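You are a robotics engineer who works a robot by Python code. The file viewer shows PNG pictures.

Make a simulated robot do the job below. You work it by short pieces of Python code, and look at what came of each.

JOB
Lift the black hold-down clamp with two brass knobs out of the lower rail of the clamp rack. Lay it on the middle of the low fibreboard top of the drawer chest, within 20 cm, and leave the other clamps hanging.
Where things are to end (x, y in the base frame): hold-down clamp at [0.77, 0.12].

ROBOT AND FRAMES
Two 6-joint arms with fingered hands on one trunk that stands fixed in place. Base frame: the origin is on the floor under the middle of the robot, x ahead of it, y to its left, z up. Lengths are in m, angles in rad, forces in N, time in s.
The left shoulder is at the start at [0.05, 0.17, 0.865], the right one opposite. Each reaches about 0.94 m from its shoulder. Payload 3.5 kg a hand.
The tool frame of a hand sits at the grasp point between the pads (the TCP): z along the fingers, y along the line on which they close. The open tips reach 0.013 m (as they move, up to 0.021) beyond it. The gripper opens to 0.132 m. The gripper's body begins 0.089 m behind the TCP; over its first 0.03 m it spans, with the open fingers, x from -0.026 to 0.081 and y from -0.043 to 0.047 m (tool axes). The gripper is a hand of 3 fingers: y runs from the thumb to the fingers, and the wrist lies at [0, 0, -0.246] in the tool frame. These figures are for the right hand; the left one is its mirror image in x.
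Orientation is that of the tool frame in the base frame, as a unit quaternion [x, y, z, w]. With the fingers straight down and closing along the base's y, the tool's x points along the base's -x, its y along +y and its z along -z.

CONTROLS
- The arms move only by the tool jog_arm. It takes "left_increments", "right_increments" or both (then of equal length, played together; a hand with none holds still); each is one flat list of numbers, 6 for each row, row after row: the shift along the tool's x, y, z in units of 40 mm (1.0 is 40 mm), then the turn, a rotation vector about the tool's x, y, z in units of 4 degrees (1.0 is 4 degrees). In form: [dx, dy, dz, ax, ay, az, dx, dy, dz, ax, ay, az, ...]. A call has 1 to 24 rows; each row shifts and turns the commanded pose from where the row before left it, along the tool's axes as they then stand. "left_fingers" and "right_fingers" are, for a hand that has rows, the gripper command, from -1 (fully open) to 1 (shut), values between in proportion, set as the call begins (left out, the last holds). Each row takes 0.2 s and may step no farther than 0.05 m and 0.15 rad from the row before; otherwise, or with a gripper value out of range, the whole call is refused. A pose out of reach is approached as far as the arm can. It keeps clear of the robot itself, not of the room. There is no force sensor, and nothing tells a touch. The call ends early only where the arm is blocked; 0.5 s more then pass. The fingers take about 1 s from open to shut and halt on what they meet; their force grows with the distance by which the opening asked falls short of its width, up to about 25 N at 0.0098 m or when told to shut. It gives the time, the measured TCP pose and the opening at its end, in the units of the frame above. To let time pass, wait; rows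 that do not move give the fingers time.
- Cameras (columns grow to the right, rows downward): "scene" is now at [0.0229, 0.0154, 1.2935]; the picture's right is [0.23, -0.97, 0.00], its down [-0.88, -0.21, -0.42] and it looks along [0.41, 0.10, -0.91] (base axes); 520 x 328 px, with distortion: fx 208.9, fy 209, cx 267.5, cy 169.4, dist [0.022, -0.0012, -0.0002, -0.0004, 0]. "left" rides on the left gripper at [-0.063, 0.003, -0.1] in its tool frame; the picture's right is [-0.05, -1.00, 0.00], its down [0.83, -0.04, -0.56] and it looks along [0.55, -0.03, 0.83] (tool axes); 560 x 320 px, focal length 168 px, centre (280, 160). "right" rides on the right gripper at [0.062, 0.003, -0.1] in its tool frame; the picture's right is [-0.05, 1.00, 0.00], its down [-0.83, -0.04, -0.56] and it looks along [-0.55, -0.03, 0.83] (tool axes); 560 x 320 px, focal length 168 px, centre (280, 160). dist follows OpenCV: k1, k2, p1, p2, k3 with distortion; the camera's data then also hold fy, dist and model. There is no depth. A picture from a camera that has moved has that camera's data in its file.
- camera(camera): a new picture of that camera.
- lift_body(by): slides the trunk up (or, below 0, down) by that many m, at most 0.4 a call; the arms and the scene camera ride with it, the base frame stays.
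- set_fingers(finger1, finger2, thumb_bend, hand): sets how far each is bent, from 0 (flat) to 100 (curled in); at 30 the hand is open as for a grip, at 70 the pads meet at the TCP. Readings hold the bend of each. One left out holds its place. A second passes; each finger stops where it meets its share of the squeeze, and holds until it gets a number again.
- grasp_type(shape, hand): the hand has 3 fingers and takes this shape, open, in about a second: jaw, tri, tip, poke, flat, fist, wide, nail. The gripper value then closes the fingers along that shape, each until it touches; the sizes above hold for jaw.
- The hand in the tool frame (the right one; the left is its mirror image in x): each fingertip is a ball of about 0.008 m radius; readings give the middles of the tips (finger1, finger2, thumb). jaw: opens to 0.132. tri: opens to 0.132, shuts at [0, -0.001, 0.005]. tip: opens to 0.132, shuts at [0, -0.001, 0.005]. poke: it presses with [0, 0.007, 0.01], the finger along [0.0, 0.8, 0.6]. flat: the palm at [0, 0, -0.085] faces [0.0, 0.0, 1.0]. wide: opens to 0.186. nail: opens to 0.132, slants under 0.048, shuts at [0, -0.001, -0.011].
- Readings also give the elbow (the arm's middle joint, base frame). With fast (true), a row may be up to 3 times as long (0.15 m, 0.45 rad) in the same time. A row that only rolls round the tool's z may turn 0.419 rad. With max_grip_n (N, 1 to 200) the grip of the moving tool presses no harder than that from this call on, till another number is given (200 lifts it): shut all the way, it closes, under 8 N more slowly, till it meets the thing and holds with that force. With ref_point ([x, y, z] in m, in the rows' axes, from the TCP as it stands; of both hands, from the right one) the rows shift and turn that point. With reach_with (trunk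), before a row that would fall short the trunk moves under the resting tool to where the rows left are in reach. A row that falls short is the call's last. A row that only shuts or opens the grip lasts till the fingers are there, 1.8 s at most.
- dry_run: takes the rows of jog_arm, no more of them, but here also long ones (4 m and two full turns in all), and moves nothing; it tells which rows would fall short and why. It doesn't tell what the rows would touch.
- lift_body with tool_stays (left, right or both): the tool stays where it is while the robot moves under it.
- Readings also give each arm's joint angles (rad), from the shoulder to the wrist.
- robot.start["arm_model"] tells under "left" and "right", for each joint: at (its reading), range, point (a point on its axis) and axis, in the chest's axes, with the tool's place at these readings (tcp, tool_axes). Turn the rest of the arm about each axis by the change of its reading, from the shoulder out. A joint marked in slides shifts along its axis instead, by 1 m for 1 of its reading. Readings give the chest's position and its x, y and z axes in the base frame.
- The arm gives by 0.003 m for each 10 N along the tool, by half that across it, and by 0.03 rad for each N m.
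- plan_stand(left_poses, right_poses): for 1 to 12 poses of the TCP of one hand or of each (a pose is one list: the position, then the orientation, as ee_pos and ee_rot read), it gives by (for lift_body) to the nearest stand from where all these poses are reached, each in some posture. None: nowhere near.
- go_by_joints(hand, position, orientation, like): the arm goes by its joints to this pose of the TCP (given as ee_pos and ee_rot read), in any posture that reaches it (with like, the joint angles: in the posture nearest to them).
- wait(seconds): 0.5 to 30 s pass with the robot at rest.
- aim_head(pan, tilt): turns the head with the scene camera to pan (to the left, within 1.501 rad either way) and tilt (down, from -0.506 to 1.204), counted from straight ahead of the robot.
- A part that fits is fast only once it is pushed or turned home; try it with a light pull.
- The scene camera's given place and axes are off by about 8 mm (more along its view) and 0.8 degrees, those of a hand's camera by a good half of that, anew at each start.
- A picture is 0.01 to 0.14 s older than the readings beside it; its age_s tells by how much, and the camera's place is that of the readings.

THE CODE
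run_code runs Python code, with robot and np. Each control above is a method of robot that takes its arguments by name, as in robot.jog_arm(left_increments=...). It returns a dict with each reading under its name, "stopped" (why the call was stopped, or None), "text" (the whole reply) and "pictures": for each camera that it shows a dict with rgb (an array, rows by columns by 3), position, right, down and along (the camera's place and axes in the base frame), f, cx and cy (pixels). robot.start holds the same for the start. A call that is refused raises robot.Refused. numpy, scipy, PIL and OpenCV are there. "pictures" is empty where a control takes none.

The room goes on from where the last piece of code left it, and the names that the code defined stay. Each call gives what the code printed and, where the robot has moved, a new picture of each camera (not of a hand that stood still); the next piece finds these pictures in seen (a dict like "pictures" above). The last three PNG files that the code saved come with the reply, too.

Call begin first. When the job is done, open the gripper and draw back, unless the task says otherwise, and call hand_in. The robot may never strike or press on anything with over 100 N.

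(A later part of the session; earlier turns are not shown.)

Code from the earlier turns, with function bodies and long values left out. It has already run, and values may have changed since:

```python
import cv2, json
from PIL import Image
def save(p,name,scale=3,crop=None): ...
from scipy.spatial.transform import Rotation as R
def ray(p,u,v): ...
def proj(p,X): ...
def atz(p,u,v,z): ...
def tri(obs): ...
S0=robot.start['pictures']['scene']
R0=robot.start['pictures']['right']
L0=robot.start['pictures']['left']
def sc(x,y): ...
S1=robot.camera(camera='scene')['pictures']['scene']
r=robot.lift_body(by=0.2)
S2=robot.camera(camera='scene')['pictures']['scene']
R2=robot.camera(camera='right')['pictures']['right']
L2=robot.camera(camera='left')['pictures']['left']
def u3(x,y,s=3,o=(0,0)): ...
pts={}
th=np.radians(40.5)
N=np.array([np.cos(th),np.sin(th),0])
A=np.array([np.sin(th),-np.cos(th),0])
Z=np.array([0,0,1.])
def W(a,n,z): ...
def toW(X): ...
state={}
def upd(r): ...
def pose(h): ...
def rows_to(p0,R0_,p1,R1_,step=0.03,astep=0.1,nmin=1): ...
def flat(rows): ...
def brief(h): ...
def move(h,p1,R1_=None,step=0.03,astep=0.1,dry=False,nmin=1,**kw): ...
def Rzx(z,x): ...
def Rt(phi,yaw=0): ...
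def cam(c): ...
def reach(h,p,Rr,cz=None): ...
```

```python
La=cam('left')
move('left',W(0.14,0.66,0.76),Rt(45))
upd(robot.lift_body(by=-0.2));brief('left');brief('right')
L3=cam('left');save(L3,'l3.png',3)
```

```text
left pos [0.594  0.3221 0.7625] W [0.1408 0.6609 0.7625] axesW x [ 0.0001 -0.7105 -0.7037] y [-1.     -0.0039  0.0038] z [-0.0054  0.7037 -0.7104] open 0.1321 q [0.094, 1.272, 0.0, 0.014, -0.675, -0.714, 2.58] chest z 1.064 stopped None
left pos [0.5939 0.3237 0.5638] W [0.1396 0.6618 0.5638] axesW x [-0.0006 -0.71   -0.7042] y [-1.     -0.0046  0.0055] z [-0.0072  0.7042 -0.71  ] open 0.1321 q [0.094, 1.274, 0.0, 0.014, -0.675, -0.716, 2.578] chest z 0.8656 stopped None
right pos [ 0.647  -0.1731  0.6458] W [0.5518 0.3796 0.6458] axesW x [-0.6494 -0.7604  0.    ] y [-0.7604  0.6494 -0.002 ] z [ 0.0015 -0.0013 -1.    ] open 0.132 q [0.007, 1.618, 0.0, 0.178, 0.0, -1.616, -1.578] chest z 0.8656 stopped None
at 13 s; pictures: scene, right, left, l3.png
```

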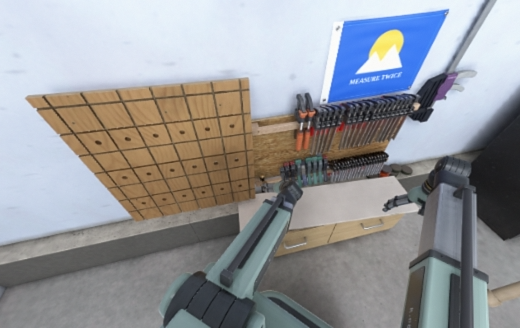

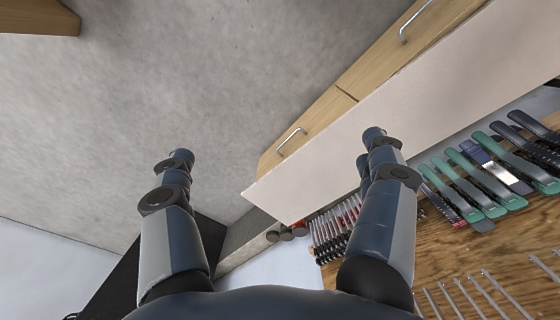

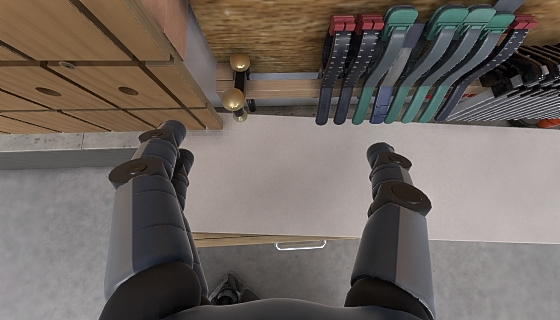

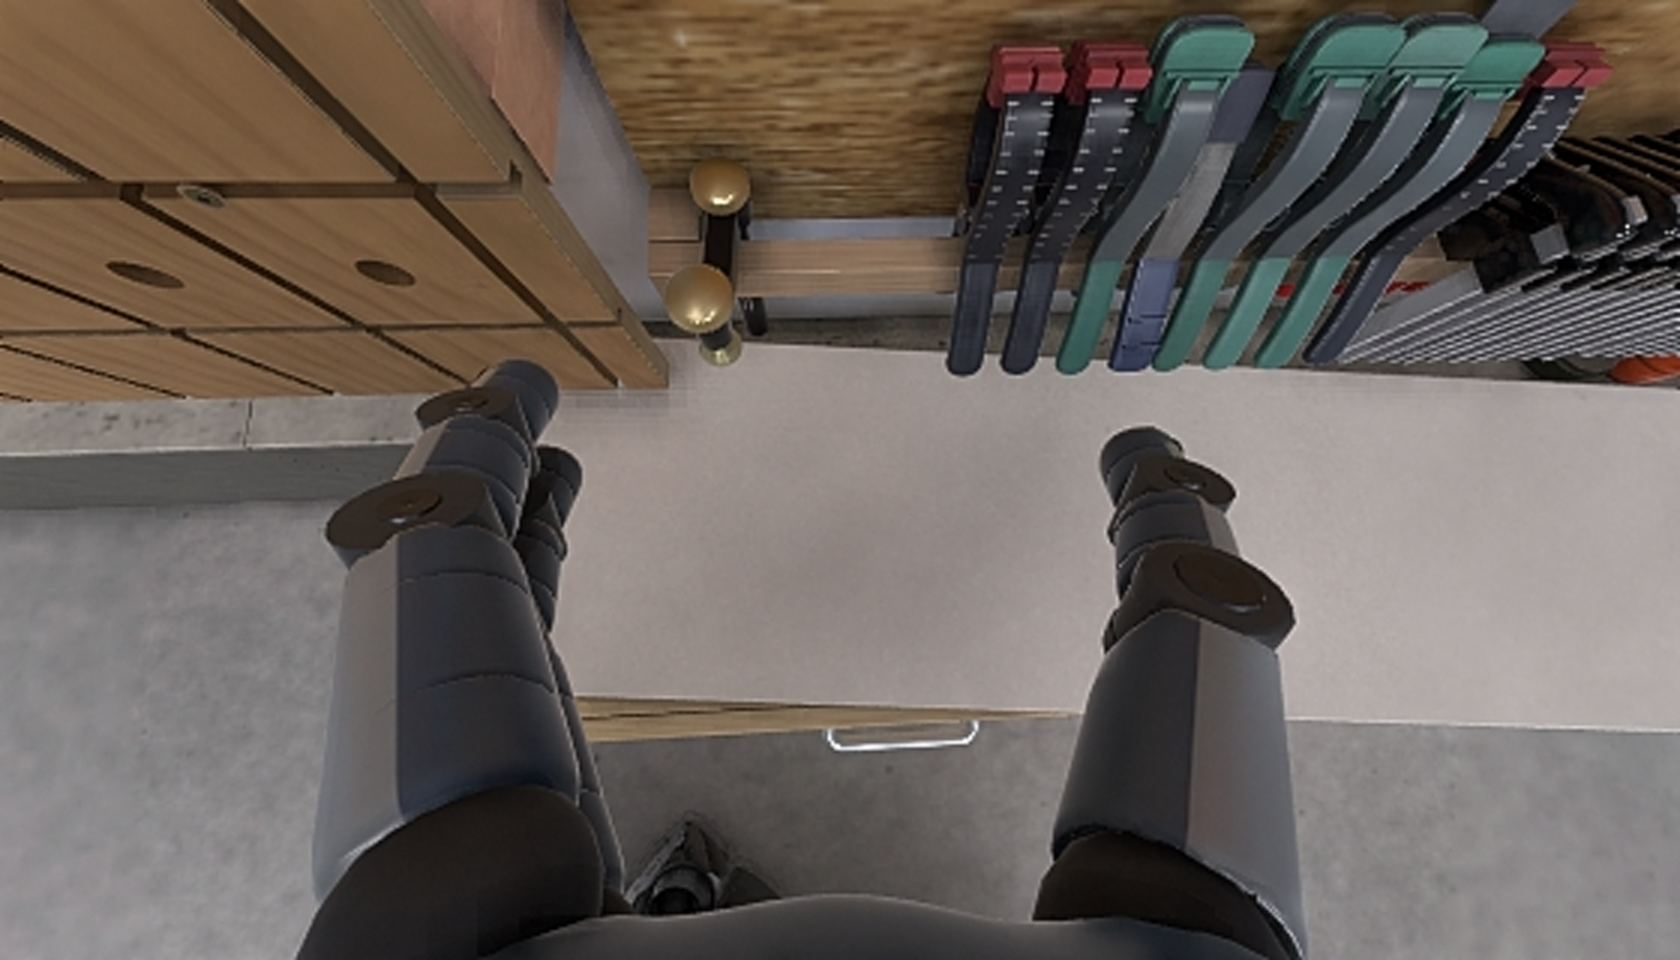

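```python
from scipy.optimize import least_squares
AM=robot.start['arm_model']
def fk(h,q,cz=None):
    m=AM[h]
    if cz is None: cz=state['chest position'][2]
    Rr=np.eye(3);t=np.zeros(3);P=[]
    for i in range(7):
        ax=np.array(m['axis'][i]);pt=np.array(m['point'][i]);dq=q[i]-m['at'][i]
        P.append(Rr@pt+t+[0,0,cz])
        if np.linalg.norm(ax)<.5: continue
        ax=ax/np.linalg.norm(ax)
        if m['slides'][i]: t=t+Rr@ax*dq
        else:
            Q=R.from_rotvec(ax*dq).as_matrix();t=t+Rr@(pt-Q@pt);Rr=Rr@Q
    return Rr@np.array(m['tcp'])+t+[0,0,cz],R.from_matrix(Rr@np.array(m['tool_axes']).T),P
def ik(h,p,Rr,q0=None,cz=None):
    if q0 is None:q0=state[h+'_joint angles']
    idx=[0,1,3,4,5,6];q=np.array(q0,float)
    def f(x):
        q[idx]=x;pp,RR,_=fk(h,q,cz)
        return np.r_[pp-p,0.2*(RR*Rr.inv()).as_rotvec()]
    s=least_squares(f,q[idx].copy(),method='lm');q[idx]=s.x
    return q.copy()
def okq(h,q):
    rg=np.array(AM[h]['range']);return [i for i in range(7) if q[i]<rg[i,0]-1e-6 or q[i]>rg[i,1]+1e-6]
def path(h,wps,cz=None,q0=None,start=None,n=10,verbose=True):
    p0,R0_=start if start else pose(h)
    q=np.array(state[h+'_joint angles'] if q0 is None else q0,float)
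    for p1,R1_ in wps:
        rv=(R0_.inv()*R1_).as_rotvec();bad=set();mb=9
        for s in np.linspace(0,1,n+1)[1:]:
            q=ik(h,p0+(p1-p0)*s,R0_*R.from_rotvec(rv*s),q,cz);bad|=set(okq(h,q));mb=min(mb,abs(q[5]))
        if verbose:print('q',np.round(q,2),'bad',bad,'min bend %.2f'%mb,'wristW',toW(p1-0.246*R1_.apply([0,0,1])))
        p0,R0_=p1,R1_
    return q
print(fk('left',state['left_joint angles'])[0],pose('left')[0])
path('left',[(W(0.17,0.68,0.46),Rt(25,30))])
path('left',[(W(0.17,0.68,0.46),Rt(25,30)*R.from_euler('z',90,degrees=True))])
path('left',[(W(0.17,0.68,0.46),Rt(25,30)*R.from_euler('z',-90,degrees=True))])
path('left',[(W(0.085,0.79,0.44),Rt(45,0)),(W(0.085,0.79,0.62),Rt(45,0))])
path('left',[(W(0.085,0.79,0.44),Rt(30,0)),(W(0.085,0.79,0.62),Rt(30,0))])
```

```text
[0.5939 0.3226 0.5643] [0.5939 0.3237 0.5638]
q [-0.13  1.03  0.    0.17 -1.28 -1.19  3.58] bad {6} min bend 0.73 wristW [0.2815 0.4869 0.564 ]
q [-0.13  1.03  0.    0.17 -1.28 -1.19  2.  ] bad set() min bend 0.77 wristW [0.2815 0.4869 0.564 ]
q [-0.13  1.03  0.    0.17 -1.28 -1.19  5.15] bad {6} min bend 0.67 wristW [0.2815 0.4869 0.564 ]
q [ 0.34  1.11  0.    0.14 -0.65 -0.44  2.44] bad set() min bend 0.44 wristW [0.085  0.6161 0.6139]
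q [ 0.34  1.43  0.    0.09 -0.4  -0.72  2.15] bad set() min bend 0.46 wristW [0.085  0.6161 0.7939]
q [ 0.31  0.99  0.    0.14 -1.62 -0.35  3.4 ] bad {6} min bend 0.35 wristW [0.085 0.577 0.563]
q [ 0.31  1.31  0.    0.06 -0.88 -0.45  2.61] bad {6} min bend 0.34 wristW [0.085 0.577 0.743]
at 13 s; pictures: none, as the robot has not moved
```

```python
def rz(d): return R.from_euler('z',d,degrees=True)
path('left',[(W(0.17,0.66,0.52),Rt(30,15)*rz(90)),(W(0.17,0.68,0.47),Rt(20,10)*rz(90))])
move('left',W(0.17,0.66,0.52),Rt(30,15)*rz(90))
L4=cam('left');save(L4,'l4.png',3)
```

```text
q [-0.1   1.11  0.    0.08 -1.24 -0.93  1.79] bad set() min bend 0.75 wristW [0.2251 0.4542 0.643 ]
q [-0.08  0.95  0.    0.11 -1.62 -0.88  2.1 ] bad set() min bend 0.88 wristW [0.2101 0.4523 0.5541]
left pos [0.6131 0.2984 0.5179] W [0.1713 0.66   0.5179] axesW x [-0.9668 -0.2556 -0.0088] y [-0.1348  0.4798  0.8669] z [-0.2173  0.8393 -0.4983] open 0.1321 q [-0.108, 1.105, 0.0, 0.077, -1.243, -0.93, 1.801] chest z 0.8657 stopped None
at 17 s; pictures: scene, left, l4.png
```

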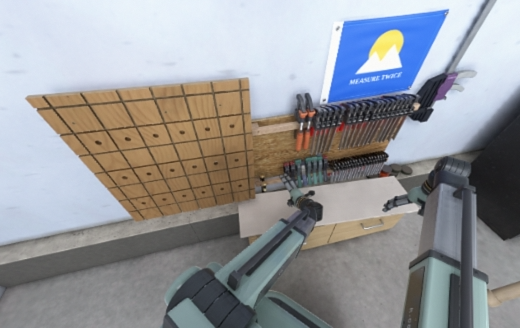

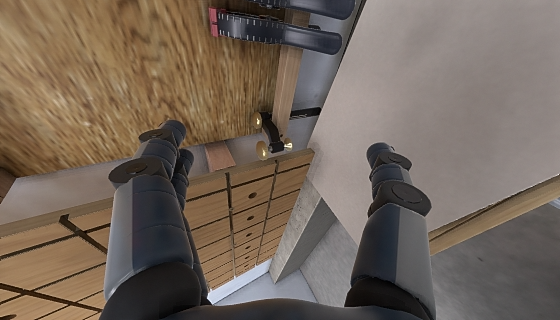

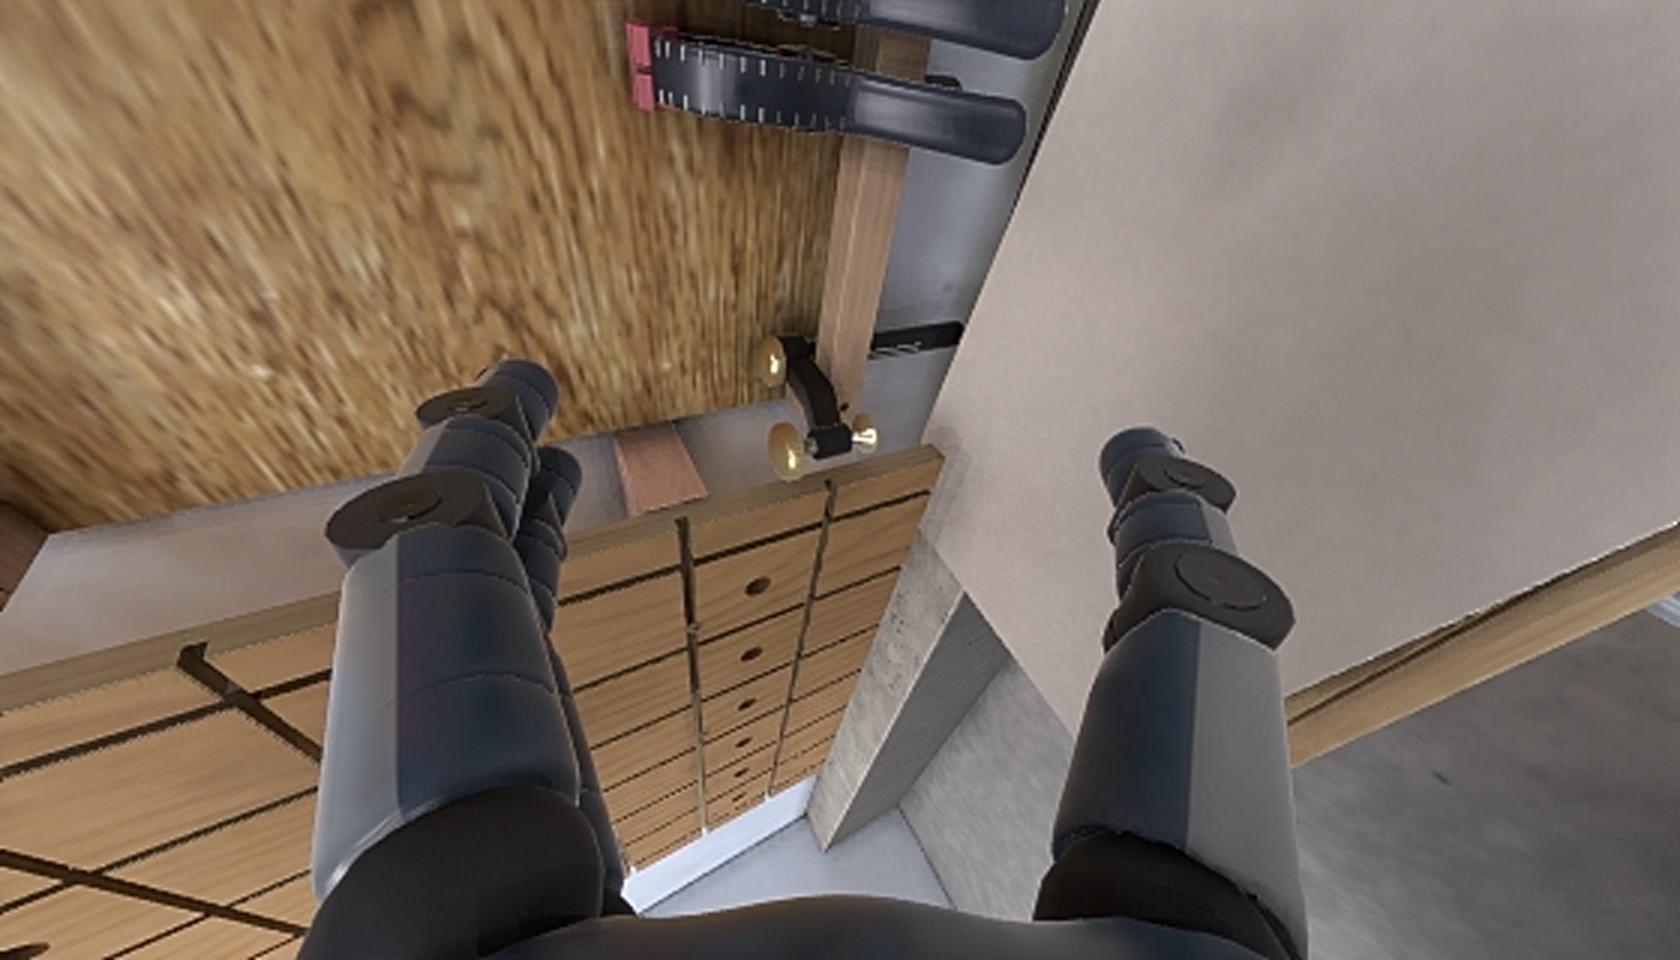

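```python
def T(name,*obs):
    X,e=tri(list(obs));print(name,toW(X),[list(x) for x in e]);return toW(X)
T('knobA',(L3,*u3(719,185)),(L4,*u3(769,360)))
T('knobB',(L3,*u3(699,297)),(L4,*u3(786,450)))
T('pad',(L3,*u3(720,349)),(L4,*u3(866,434)))
T('boardBR',(L3,*u3(668,386)),(L4,*u3(943,460)))
T('postend',(L3,*u3(757,333)),(L4,*u3(962,333)))
T('spring1 handle end',(L3,*u3(964,372)),(L4,*u3(1024,132)))
T('spring1 top',(L3,*u3(1030,55)),(L4,*u3(634,68)))
save(L4,'l4c.png',12,(240,95,330,170))
save(L3,'l3c.png',12,(205,45,275,135))
```

```text
knobA [0.076  0.8291 0.4555] [[np.float64(0.6), np.float64(-0.7)], [np.float64(0.4), np.float64(0.6)]]
knobB [0.0786 0.7525 0.4793] [[np.float64(0.3), np.float64(-0.4)], [np.float64(0.2), np.float64(0.4)]]
pad [0.0782 0.7511 0.4325] [[np.float64(0.3), np.float64(-0.4)], [np.float64(0.2), np.float64(0.4)]]
boardBR [0.0251 0.7602 0.3497] [[np.float64(0.1), np.float64(-0.1)], [np.float64(0.0), np.float64(0.1)]]
postend [0.0752 0.8296 0.2997] [[np.float64(0.6), np.float64(-0.7)], [np.float64(0.5), np.float64(0.9)]]
spring1 handle end [0.2178 0.7648 0.3865] [[np.float64(-0.0), np.float64(0.0)], [np.float64(-0.1), np.float64(-0.1)]]
spring1 top [0.2088 0.8409 0.5181] [[np.float64(0.2), np.float64(-0.1)], [np.float64(0.1), np.float64(0.2)]]
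at 17 s; pictures: l4c.png, l3c.png
```

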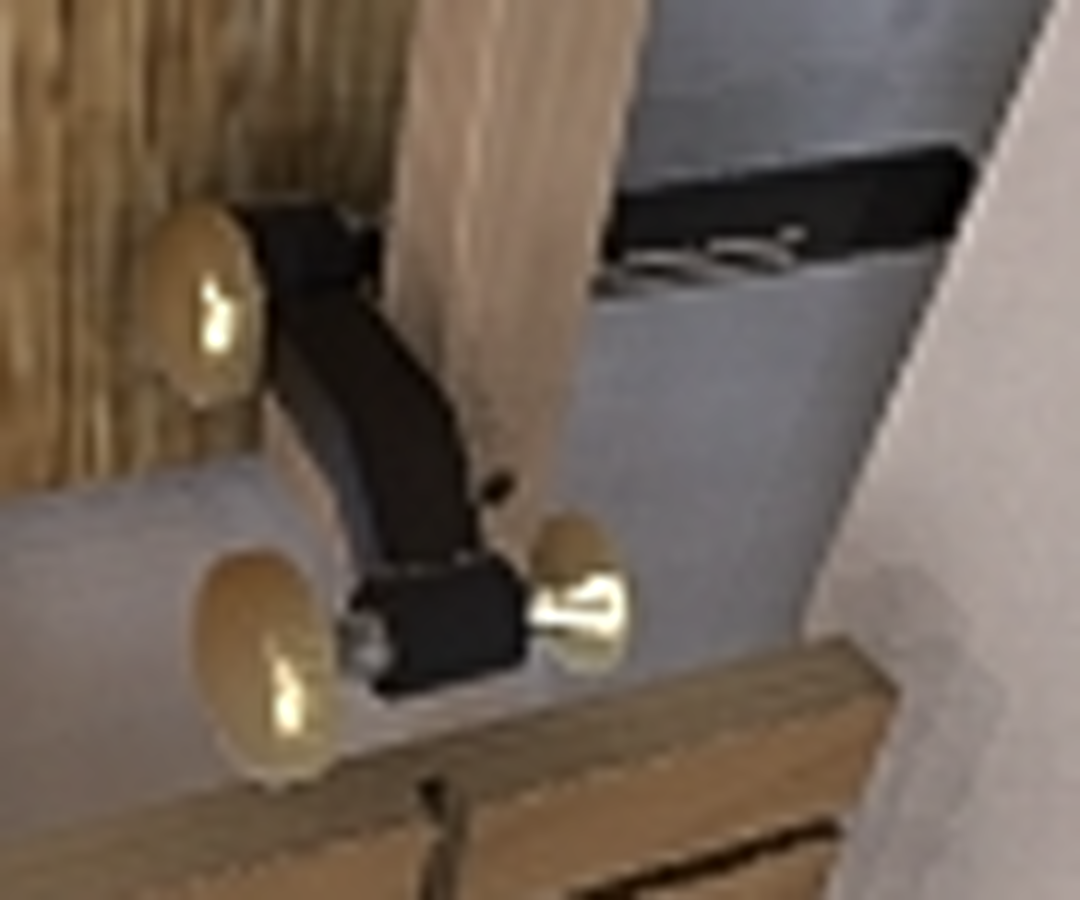

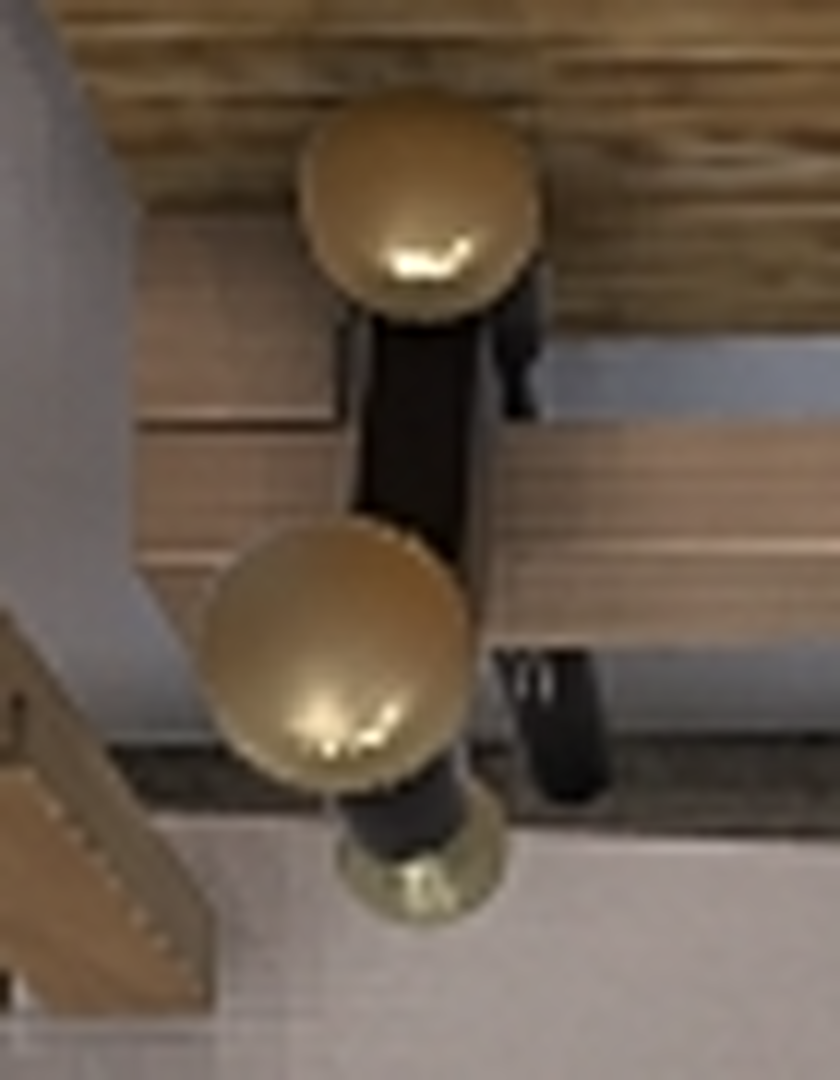

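```python
def ata(p,u,v,a):
    o,d=ray(p,u,v);return toW(o+d*(a-o@A)/(d@A))
c=lambda x,y:u3(x,y,12,(240,95))
for nm,xy in dict(knobA_top=(145,300),knobA_back=(190,200),knobA_front=(215,405),knobB_back=(245,548),knobB_front=(290,782),knobB_top=(195,660),pad_bot=(630,590),pad_back=(565,512),pad_front=(590,672),boss_top=(365,640),boss_bot=(528,615),post_l=(800,170),post_r=(810,265),post_end=(968,190),arm_under1=(380,290),arm_under2=(445,395),arm_under3=(475,550)).items():
    print(nm,ata(L4,*c(*xy),0.077))
# chest top height / edges
T('LF',(La,199,104),(L0,338,51),(L2,315,48))
T('vice knob',(S0,484,75),(S2,*u3(1500,812)))
def Rg(psi): return Rt(0,psi)*rz(90)
G=W(0.078,0.752,0.457)
for psi in (35,45,55):
  for cz in (0.865,0.75):
    print(psi,cz)
    zt=Rg(psi).apply([0,0,1])
    path('left',[(G-0.09*zt,Rg(psi)),(G,Rg(psi)),(G+0.17*Z,Rg(psi)),(W(0.2,0.62,0.62),Rg(psi)),(W(0.2,0.62,0.53),Rg(psi)),(W(0.25,0.62,0.37),Rt(psi)),(W(0.36,0.62,0.36),Rt(psi))],cz=cz)
```

```text
knobA_top [0.077  0.832  0.4637]
knobA_back [0.077  0.8564 0.4462]
knobA_front [0.077  0.8055 0.4637]
knobB_back [0.077  0.7756 0.4722]
knobB_front [0.077  0.7349 0.4842]
knobB_top [0.077  0.7577 0.4869]
pad_bot [0.077  0.7528 0.4243]
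pad_back [0.077  0.7702 0.4249]
pad_front [0.077  0.7403 0.4383]
boss_top [0.077  0.7546 0.4645]
boss_bot [0.077  0.7525 0.4409]
post_l [0.077  0.8444 0.3312]
post_r [0.077  0.8169 0.3481]
post_end [0.077  0.8318 0.3005]
arm_under1 [0.077  0.8265 0.4266]
arm_under2 [0.077  0.7993 0.4292]
arm_under3 [0.077  0.7665 0.4417]
LF [-0.0761  0.5569  0.3278] [[np.float64(0.0), np.float64(-0.0)], [np.float64(0.7), np.float64(-2.0)], [np.float64(-0.3), np.float64(1.2)]]
vice knob [0.5968 0.1536 0.9553] [[np.float64(-1.1), np.float64(-0.4)], [np.float64(1.1), np.float64(0.8)]]
35 0.865
q [-0.14  0.88  0.    0.22 -1.65 -1.48  2.27] bad set() min bend 0.98 wristW [0.2707 0.4768 0.457 ]
q [ 0.04  0.9   0.    0.23 -1.76 -1.34  2.27] bad set() min bend 1.34 wristW [0.2191 0.5505 0.457 ]
q [ 0.04  1.13  0.    0.14 -1.7  -1.31  2.02] bad set() min bend 1.31 wristW [0.2191 0.5505 0.627 ]
q [-0.31  1.13  0.    0.15 -1.55 -1.62  2.02] bad set() min bend 1.34 wristW [0.3411 0.4185 0.62  ]
q [-0.31  0.99  0.    0.19 -1.54 -1.62  2.15] bad set() min bend 1.62 wristW [0.3411 0.4185 0.53  ]
q [-0.2   0.89  0.    0.14 -1.37 -0.72  3.51] bad {6} min bend 0.72 wristW [0.25   0.4185 0.5111]
q [-0.33  0.97  0.    0.22 -1.25 -0.84  3.45] bad {6} min bend 0.73 wristW [0.36   0.4185 0.5011]
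35 0.75
q [-0.14  1.03  0.    0.15 -1.63 -1.47  2.11] bad set() min bend 1.05 wristW [0.2707 0.4768 0.457 ]
q [ 0.04  1.05  0.    0.17 -1.72 -1.32  2.11] bad set() min bend 1.32 wristW [0.2191 0.5505 0.457 ]
q [ 0.04  1.33  0.    0.11 -1.64 -1.29  1.82] bad set() min bend 1.29 wristW [0.2191 0.5505 0.627 ]
q [-0.31  1.32  0.    0.11 -1.56 -1.63  1.82] bad set() min bend 1.32 wristW [0.3411 0.4185 0.62  ]
q [-0.31  1.17  0.    0.14 -1.55 -1.62  1.98] bad set() min bend 1.62 wristW [0.3411 0.4185 0.53  ]
q [-0.2   1.07  0.    0.08 -1.18 -0.77  3.26] bad {6} min bend 0.77 wristW [0.25   0.4185 0.5111]
q [-0.33  1.13  0.    0.17 -1.12 -0.9   3.25] bad {6} min bend 0.79 wristW [0.36   0.4185 0.5011]
45 0.865
q [-0.14  0.93  0.    0.27 -1.53 -1.62  2.21] bad set() min bend 1.00 wristW [0.3156 0.5144 0.457 ]
q [ 0.02  0.93  0.    0.27 -1.63 -1.49  2.21] bad set() min bend 1.49 wristW [0.2519 0.5781 0.457 ]
q [ 0.02  1.16  0.    0.18 -1.61 -1.48  1.98] bad set() min bend 1.48 wristW [0.2519 0.5781 0.627 ]
q [-0.3   1.16  0.    0.19 -1.48 -1.77  2.  ] bad set() min bend 1.51 wristW [0.3739 0.4461 0.62  ]
q [-0.3   1.03  0.    0.23 -1.45 -1.76  2.12] bad set() min bend 1.76 wristW [0.3739 0.4461 0.53  ]
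q [-0.15  0.96  0.    0.14 -1.04 -0.67  3.19] bad {6} min bend 0.67 wristW [0.25   0.4461 0.5439]
q [-0.29  1.02  0.    0.22 -0.97 -0.8   3.19] bad {6} min bend 0.68 wristW [0.36   0.4461 0.5339]
45 0.75
q [-0.14  1.08  0.    0.2  -1.54 -1.62  2.06] bad set() min bend 1.07 wristW [0.3156 0.5144 0.457 ]
q [ 0.02  1.08  0.    0.21 -1.62 -1.48  2.06] bad set() min bend 1.48 wristW [0.2519 0.5781 0.457 ]
q [ 0.02  1.35  0.    0.15 -1.59 -1.47  1.79] bad set() min bend 1.47 wristW [0.2519 0.5781 0.627 ]
q [-0.3   1.34  0.    0.15 -1.52 -1.79  1.81] bad set() min bend 1.50 wristW [0.3739 0.4461 0.62  ]
q [-0.3   1.19  0.    0.18 -1.49 -1.78  1.96] bad set() min bend 1.78 wristW [0.3739 0.4461 0.53  ]
q [-0.15  1.15  0.    0.08 -0.87 -0.78  2.96] bad set() min bend 0.78 wristW [0.25   0.4461 0.5439]
q [-0.29  1.19  0.    0.17 -0.86 -0.9   3.02] bad {6} min bend 0.79 wristW [0.36   0.4461 0.5339]
55 0.865
q [-0.12  0.98  0.    0.31 -1.45 -1.75  2.17] bad {3} min bend 1.02 wristW [0.3532 0.5593 0.457 ]
q [ 0.02  0.97  0.    0.3  -1.53 -1.63  2.17] bad {3} min bend 1.63 wristW [0.2795 0.6109 0.457 ]
q [ 0.02  1.19  0.    0.22 -1.54 -1.64  1.95] bad {3} min bend 1.63 wristW [0.2795 0.6109 0.627 ]
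q [-0.28  1.18  0.    0.23 -1.42 -1.92  1.99] bad set() min bend 1.67 wristW [0.4015 0.4789 0.62  ]
q [-0.28  1.06  0.    0.27 -1.38 -1.9   2.11] bad set() min bend 1.90 wristW [0.4015 0.4789 0.53  ]
q [-0.1   1.02  0.    0.14 -0.7  -0.7   2.86] bad set() min bend 0.70 wristW [0.25   0.4789 0.5715]
q [-0.24  1.08  0.    0.22 -0.69 -0.82  2.93] bad set() min bend 0.71 wristW [0.36   0.4789 0.5615]
55 0.75
q [-0.12  1.12  0.    0.26 -1.47 -1.77  2.03] bad set() min bend 1.09 wristW [0.3532 0.5593 0.457 ]
q [ 0.02  1.11  0.    0.24 -1.54 -1.64  2.03] bad set() min bend 1.64 wristW [0.2795 0.6109 0.457 ]
q [ 0.02  1.37  0.    0.19 -1.56 -1.64  1.78] bad set() min bend 1.64 wristW [0.2795 0.6109 0.627 ]
q [-0.28  1.36  0.    0.19 -1.49 -1.94  1.8 ] bad set() min bend 1.67 wristW [0.4015 0.4789 0.62  ]
q [-0.28  1.22  0.    0.22 -1.44 -1.92  1.95] bad set() min bend 1.92 wristW [0.4015 0.4789 0.53  ]
q [-0.1   1.21  0.    0.09 -0.58 -0.85  2.69] bad set() min bend 0.85 wristW [0.25   0.4789 0.5715]
q [-0.24  1.25  0.    0.17 -0.61 -0.95  2.8 ] bad set() min bend 0.86 wristW [0.36   0.4789 0.5615]
at 17 s; pictures: none, as the robot has not moved
```

```python
upd(robot.aim_head(pan=-0.7,tilt=0.95))
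S3=cam('scene');save(S3,'s3.png',3)
upd(robot.aim_head(pan=0.5,tilt=0.9))
```

```text
at 20 s; pictures: scene, s3.png
```

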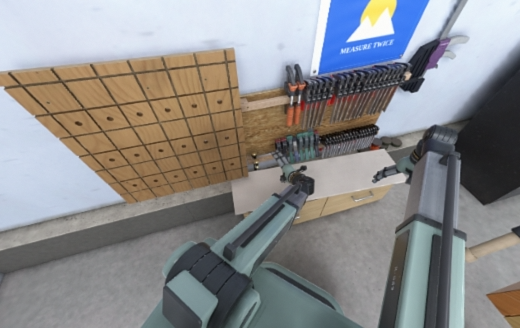

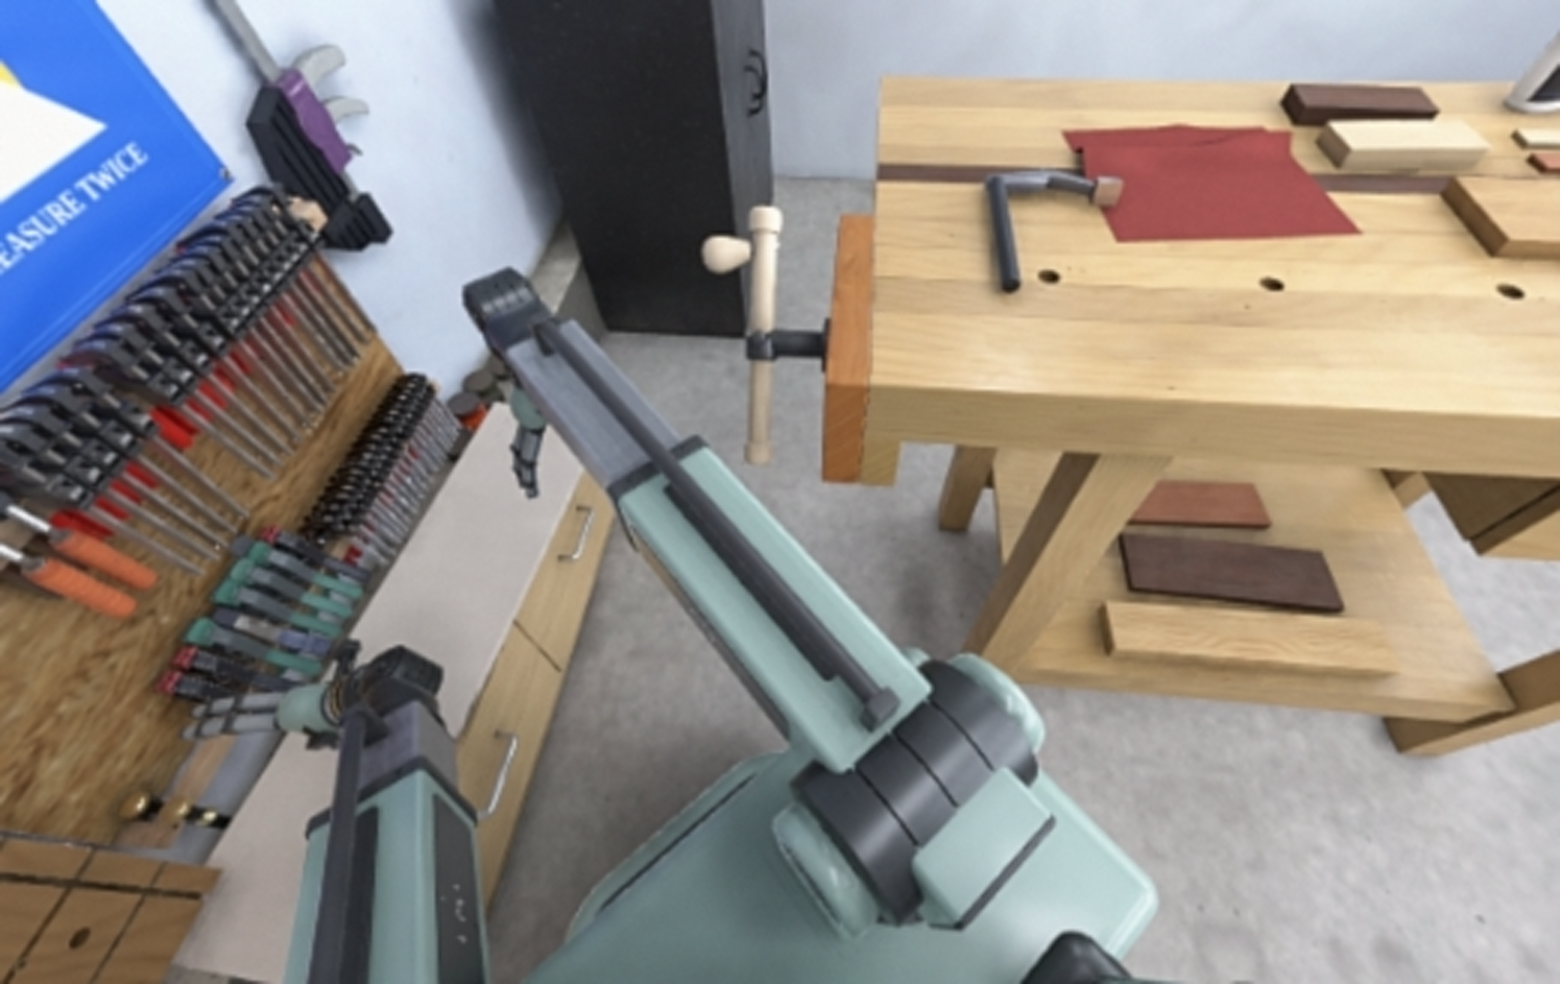

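```python
upd(robot.lift_body(by=-0.11,tool_stays='left'));brief('left');brief('right')
L5=cam('left');tips5=np.array(state['left_fingertips']);pose5=pose('left')
psi=45;RG=Rg(psi);zt=RG.apply([0,0,1])
path('left',[(G-0.09*zt,RG)])
move('left',G-0.09*zt,RG,step=0.02,astep=0.07,left_fingers=-0.35)
print(state['left_fingertips'],state['left_bend'])
L6=cam('left');tips6=np.array(state['left_fingertips']);pose6=pose('left')
def overlay(p,name,items,scale=3,crop=None):
    im=p['rgb'];o=(0,0)
    if crop: im=im[crop[1]:crop[3],crop[0]:crop[2]];o=crop[:2]
    im=cv2.resize(np.ascontiguousarray(im),None,fx=scale,fy=scale,interpolation=cv2.INTER_CUBIC)
    for X,rad,col in items:
        d=np.array(X)-p['position'];dn=d/np.linalg.norm(d)
        e1=np.cross(dn,[0.3,0.2,1]);e1/=np.linalg.norm(e1);e2=np.cross(dn,e1)
        ang=np.linspace(0,2*np.pi,40)
        uv=proj(p,np.array(X)+rad*(np.outer(np.cos(ang),e1)+np.outer(np.sin(ang),e2)))
        uv=((uv-o+.5)*scale-.5).round().astype(np.int32)
        cv2.polylines(im,[uv],True,col,1)
    Image.fromarray(im).save(name)
def tipsW(): 
    p,Rr=pose('left');return [p+Rr.apply(t) for t in state['left_fingertips']]
KA=W(0.076,0.8291,0.4555);KB=W(0.0786,0.7525,0.4793);PD=W(0.0782,0.7511,0.4325)
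overlay(L6,'l6.png',[(t,0.008,(255,0,0)) for t in tipsW()]+[(KA,0.002,(0,255,0)),(KB,0.002,(0,255,0)),(PD,0.002,(0,255,0))],5,(130,30,430,230))
```

```text
left pos [0.6132 0.2982 0.5183] W [0.1715 0.6599 0.5183] axesW x [-0.9668 -0.2556 -0.0088] y [-0.1348  0.4798  0.8669] z [-0.2173  0.8393 -0.4983] open 0.1321 q [-0.108, 1.326, 0.0, 0.037, -1.103, -1.016, 1.553] chest z 0.7534 stopped None
right pos [ 0.6466 -0.1742  0.5358] W [0.5524 0.3785 0.5358] axesW x [-0.6494 -0.7604  0.    ] y [-0.7604  0.6494 -0.002 ] z [ 0.0015 -0.0013 -1.    ] open 0.132 q [0.007, 1.62, 0.0, 0.178, 0.0, -1.62, -1.578] chest z 0.7534 stopped None
q [-0.14  1.08  0.    0.21 -1.54 -1.62  2.07] bad set() min bend 1.07 wristW [0.3156 0.5144 0.457 ]
left pos [0.6167 0.3383 0.457 ] W [0.1433 0.6887 0.457 ] axesW x [-0.7076 -0.7066  0.0031] y [ 0.0071 -0.0027  1.    ] z [-0.7066  0.7076  0.007 ] open 0.0882 q [-0.143, 1.075, 0.0, 0.206, -1.546, -1.628, 2.063] chest z 0.7535 stopped None
[[-0.0124, 0.0532, 0.0058], [0.012, 0.0526, 0.0062], [-0.0007, -0.0521, 0.0037]] [43.0, 43.0, 44.0]
at 25 s; pictures: scene, right, left, l6.png
```

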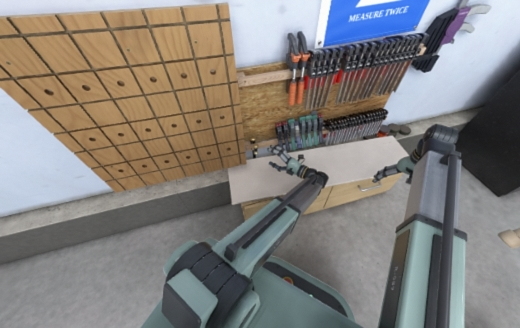

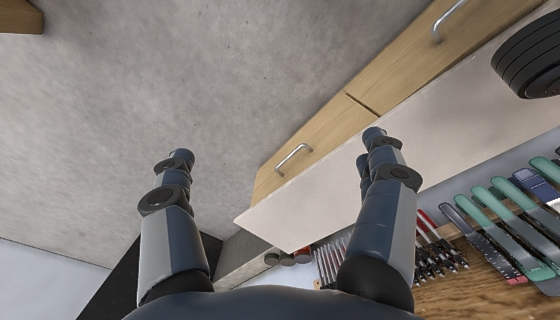

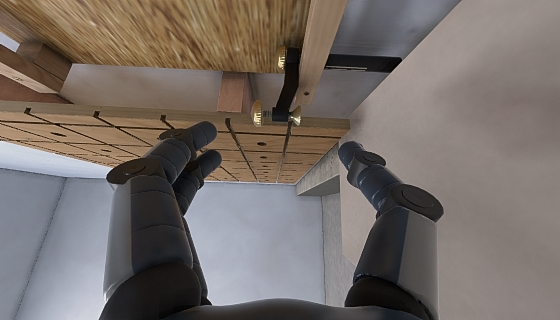

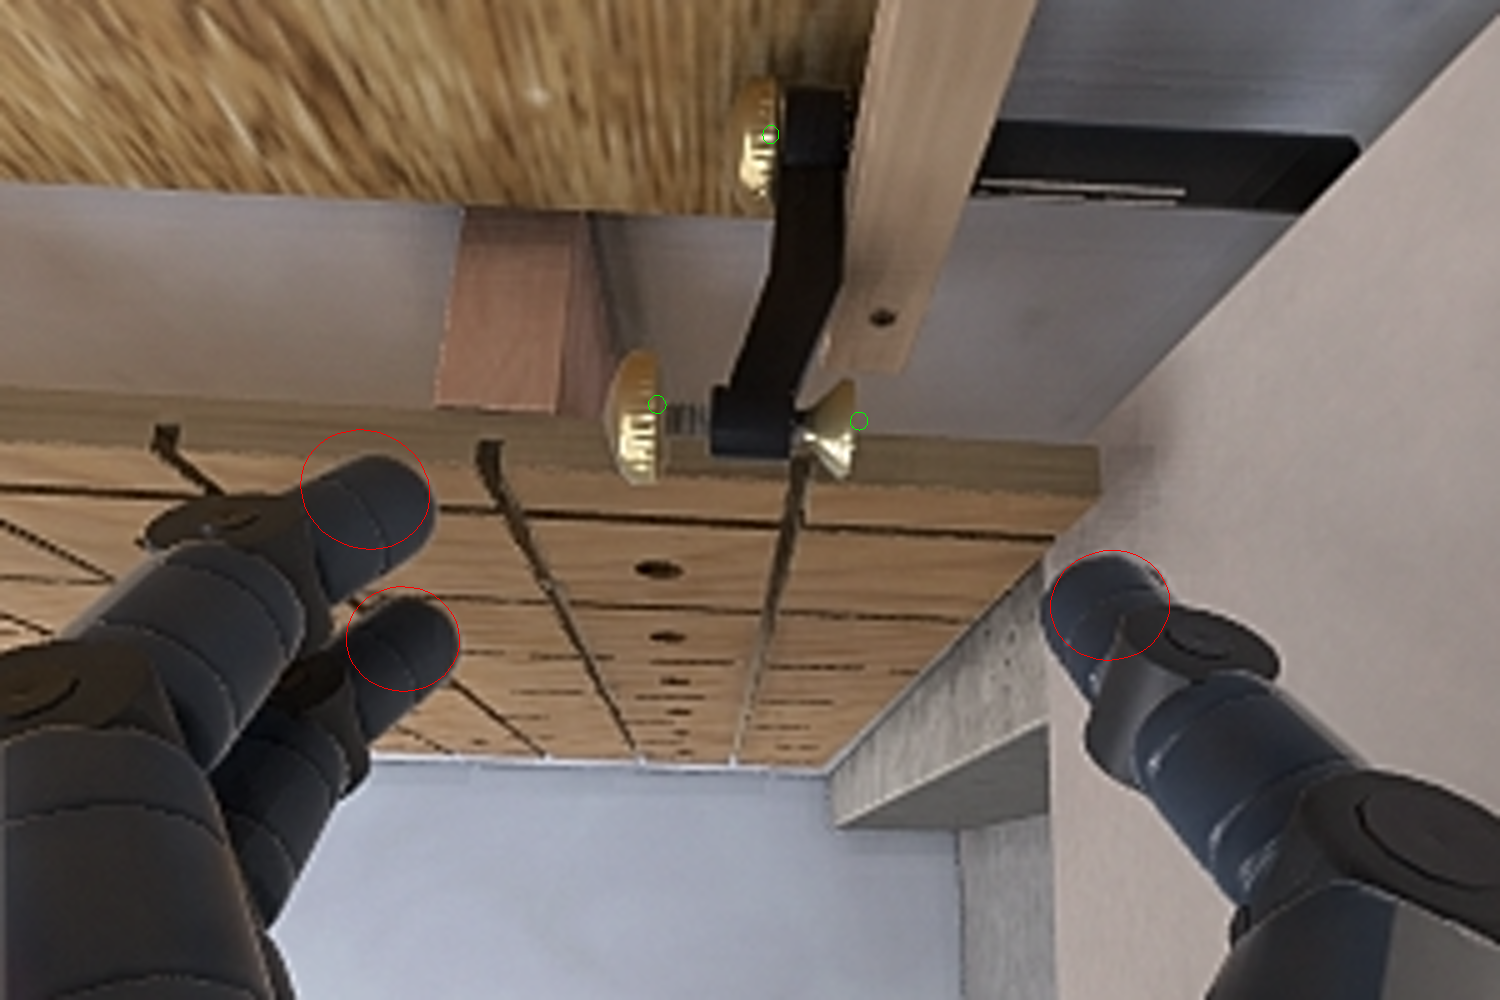

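```python
views=[(L6,pose6)]
def snap():
    p=cam('left');views.append((p,pose('left')));return p
seq=[(W(0.16,0.67,0.50),Rt(5,30)*rz(90)),
     (W(0.16,0.67,0.52),Rt(10,20)*rz(60)),
     (W(0.15,0.67,0.53),Rt(15,15)*rz(35)),
     (W(0.13,0.67,0.55),Rt(35,5)*rz(20)),
     (W(0.15,0.66,0.52),Rt(20,5)*rz(70)),
     (W(0.15,0.66,0.49),Rt(10,10)*rz(105)),
     (W(0.16,0.67,0.47),Rt(15,25)*rz(130)),
     (W(0.16,0.67,0.46),Rt(0,40)*rz(100))]
path('left',seq)
```

```text
q [-0.18  1.13  0.    0.12 -1.56 -1.39  2.01] bad set() min bend 1.39 wristW [0.2825 0.4578 0.5214]
q [-0.15  1.17  0.    0.07 -1.55 -1.17  2.46] bad set() min bend 1.17 wristW [0.2429 0.4423 0.5627]
q [-0.11  1.21  0.    0.03 -1.48 -1.02  2.8 ] bad set() min bend 1.02 wristW [0.2115 0.4405 0.5937]
q [ 0.06  1.42  0.   -0.01 -0.86 -0.81  2.38] bad {3} min bend 0.81 wristW [0.1476 0.4693 0.6911]
q [-0.05  1.2   0.   -0.   -1.44 -0.79  2.1 ] bad {3} min bend 0.79 wristW [0.1701 0.4297 0.6041]
q [-0.11  1.06  0.    0.03 -1.71 -0.98  1.81] bad {3} min bend 0.81 wristW [0.1921 0.4214 0.5327]
q [-0.16  1.13  0.    0.1  -1.44 -1.22  1.25] bad set() min bend 1.00 wristW [0.2604 0.4546 0.5337]
q [-0.19  1.07  0.    0.19 -1.56 -1.59  1.9 ] bad set() min bend 1.25 wristW [0.3181 0.4816 0.46  ]
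at 25 s; pictures: none, as the robot has not moved
```

```python
seq[3]=(W(0.15,0.68,0.54),Rt(35,10)*rz(20));seq[4]=(W(0.15,0.675,0.52),Rt(20,10)*rz(70))
path('left',seq)
for p_,R_ in seq:
    r=move('left',p_,R_,step=0.02,astep=0.09)
    if r['stopped']:break
    snap()
Image.fromarray(np.vstack([np.hstack([views[i*3+j][0]['rgb'] for j in range(3)]) for i in range(3)])).save('views.png')
```

```text
q [-0.18  1.13  0.    0.12 -1.56 -1.39  2.01] bad set() min bend 1.39 wristW [0.2825 0.4578 0.5214]
q [-0.15  1.17  0.    0.07 -1.55 -1.17  2.46] bad set() min bend 1.17 wristW [0.2429 0.4423 0.5627]
q [-0.11  1.21  0.    0.03 -1.48 -1.02  2.8 ] bad set() min bend 1.02 wristW [0.2115 0.4405 0.5937]
q [ 0.    1.41  0.    0.02 -0.92 -0.91  2.5 ] bad set() min bend 0.91 wristW [0.185  0.4816 0.6811]
q [-0.06  1.22  0.    0.02 -1.4  -0.88  2.09] bad set() min bend 0.88 wristW [0.1901 0.4473 0.6041]
q [-0.11  1.06  0.    0.03 -1.71 -0.98  1.81] bad set() min bend 0.89 wristW [0.1921 0.4214 0.5327]
q [-0.16  1.13  0.    0.1  -1.44 -1.22  1.25] bad set() min bend 1.00 wristW [0.2604 0.4546 0.5337]
q [-0.19  1.07  0.    0.19 -1.56 -1.59  1.9 ] bad set() min bend 1.25 wristW [0.3181 0.4816 0.46  ]
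left pos [0.6115 0.3142 0.4988] W [0.1582 0.669  0.4988] axesW x [-0.8651 -0.5016  0.0008] y [-0.0475  0.0835  0.9954] z [-0.4994  0.8611 -0.0961] open 0.0882 q [-0.182, 1.129, 0.0, 0.119, -1.552, -1.389, 2.002] chest z 0.7534 stopped None
left pos [0.6141 0.3131 0.5226] W [0.1607 0.6703 0.5226] axesW x [-0.7857 -0.3764 -0.491 ] y [-0.52   -0.0281  0.8537] z [-0.3351  0.926  -0.1737] open 0.0882 q [-0.152, 1.171, 0.0, 0.066, -1.546, -1.169, 2.456] chest z 0.7534 stopped None
left pos [0.6059 0.32   0.5287] W [0.1502 0.6686 0.5287] axesW x [-0.5005 -0.3513 -0.7913] y [-0.8294 -0.0673  0.5545] z [-0.248   0.9338 -0.2577] open 0.0882 q [-0.108, 1.206, 0.0, 0.033, -1.482, -1.023, 2.805] chest z 0.7534 stopped None
left pos [0.6137 0.3296 0.5399] W [0.1479 0.6807 0.5399] axesW x [-0.2407 -0.5881 -0.7722] y [-0.9596  0.0247  0.2803] z [-0.1458  0.8084 -0.5703] open 0.0884 q [0.005, 1.405, 0.0, 0.023, -0.925, -0.911, 2.51] chest z 0.7534 stopped None
left pos [0.6109 0.3217 0.52  ] W [0.1521 0.6735 0.52  ] axesW x [-0.9032 -0.2793 -0.3259] y [-0.3972  0.2566  0.8811] z [-0.1625  0.9253 -0.3427] open 0.0884 q [-0.063, 1.227, 0.0, 0.021, -1.393, -0.881, 2.089] chest z 0.7535 stopped None
left pos [0.6    0.317  0.4907] W [0.1486 0.6621 0.4907] axesW x [-0.9583 -0.1245  0.2571] y [0.2275 0.2116 0.9505] z [-0.1727  0.9694 -0.1744] open 0.0884 q [-0.101, 1.068, 0.0, 0.033, -1.702, -0.974, 1.796] chest z 0.7535 stopped None
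left pos [0.6139 0.3117 0.4688] W [0.1617 0.6692 0.4688] axesW x [-0.7669 -0.1704  0.6187] y [0.4981 0.4497 0.7414] z [-0.4045  0.8768 -0.26  ] open 0.0884 q [-0.157, 1.133, 0.0, 0.099, -1.438, -1.216, 1.251] chest z 0.7534 stopped None
left pos [0.613  0.3135 0.4615] W [0.1597 0.6697 0.4615] axesW x [-0.754  -0.6326  0.1771] y [0.1389 0.1099 0.9842] z [-0.6421  0.7666  0.005 ] open 0.0884 q [-0.187, 1.065, 0.0, 0.187, -1.566, -1.592, 1.899] chest z 0.7535 stopped None
at 40 s; pictures: scene, left, views.png
```

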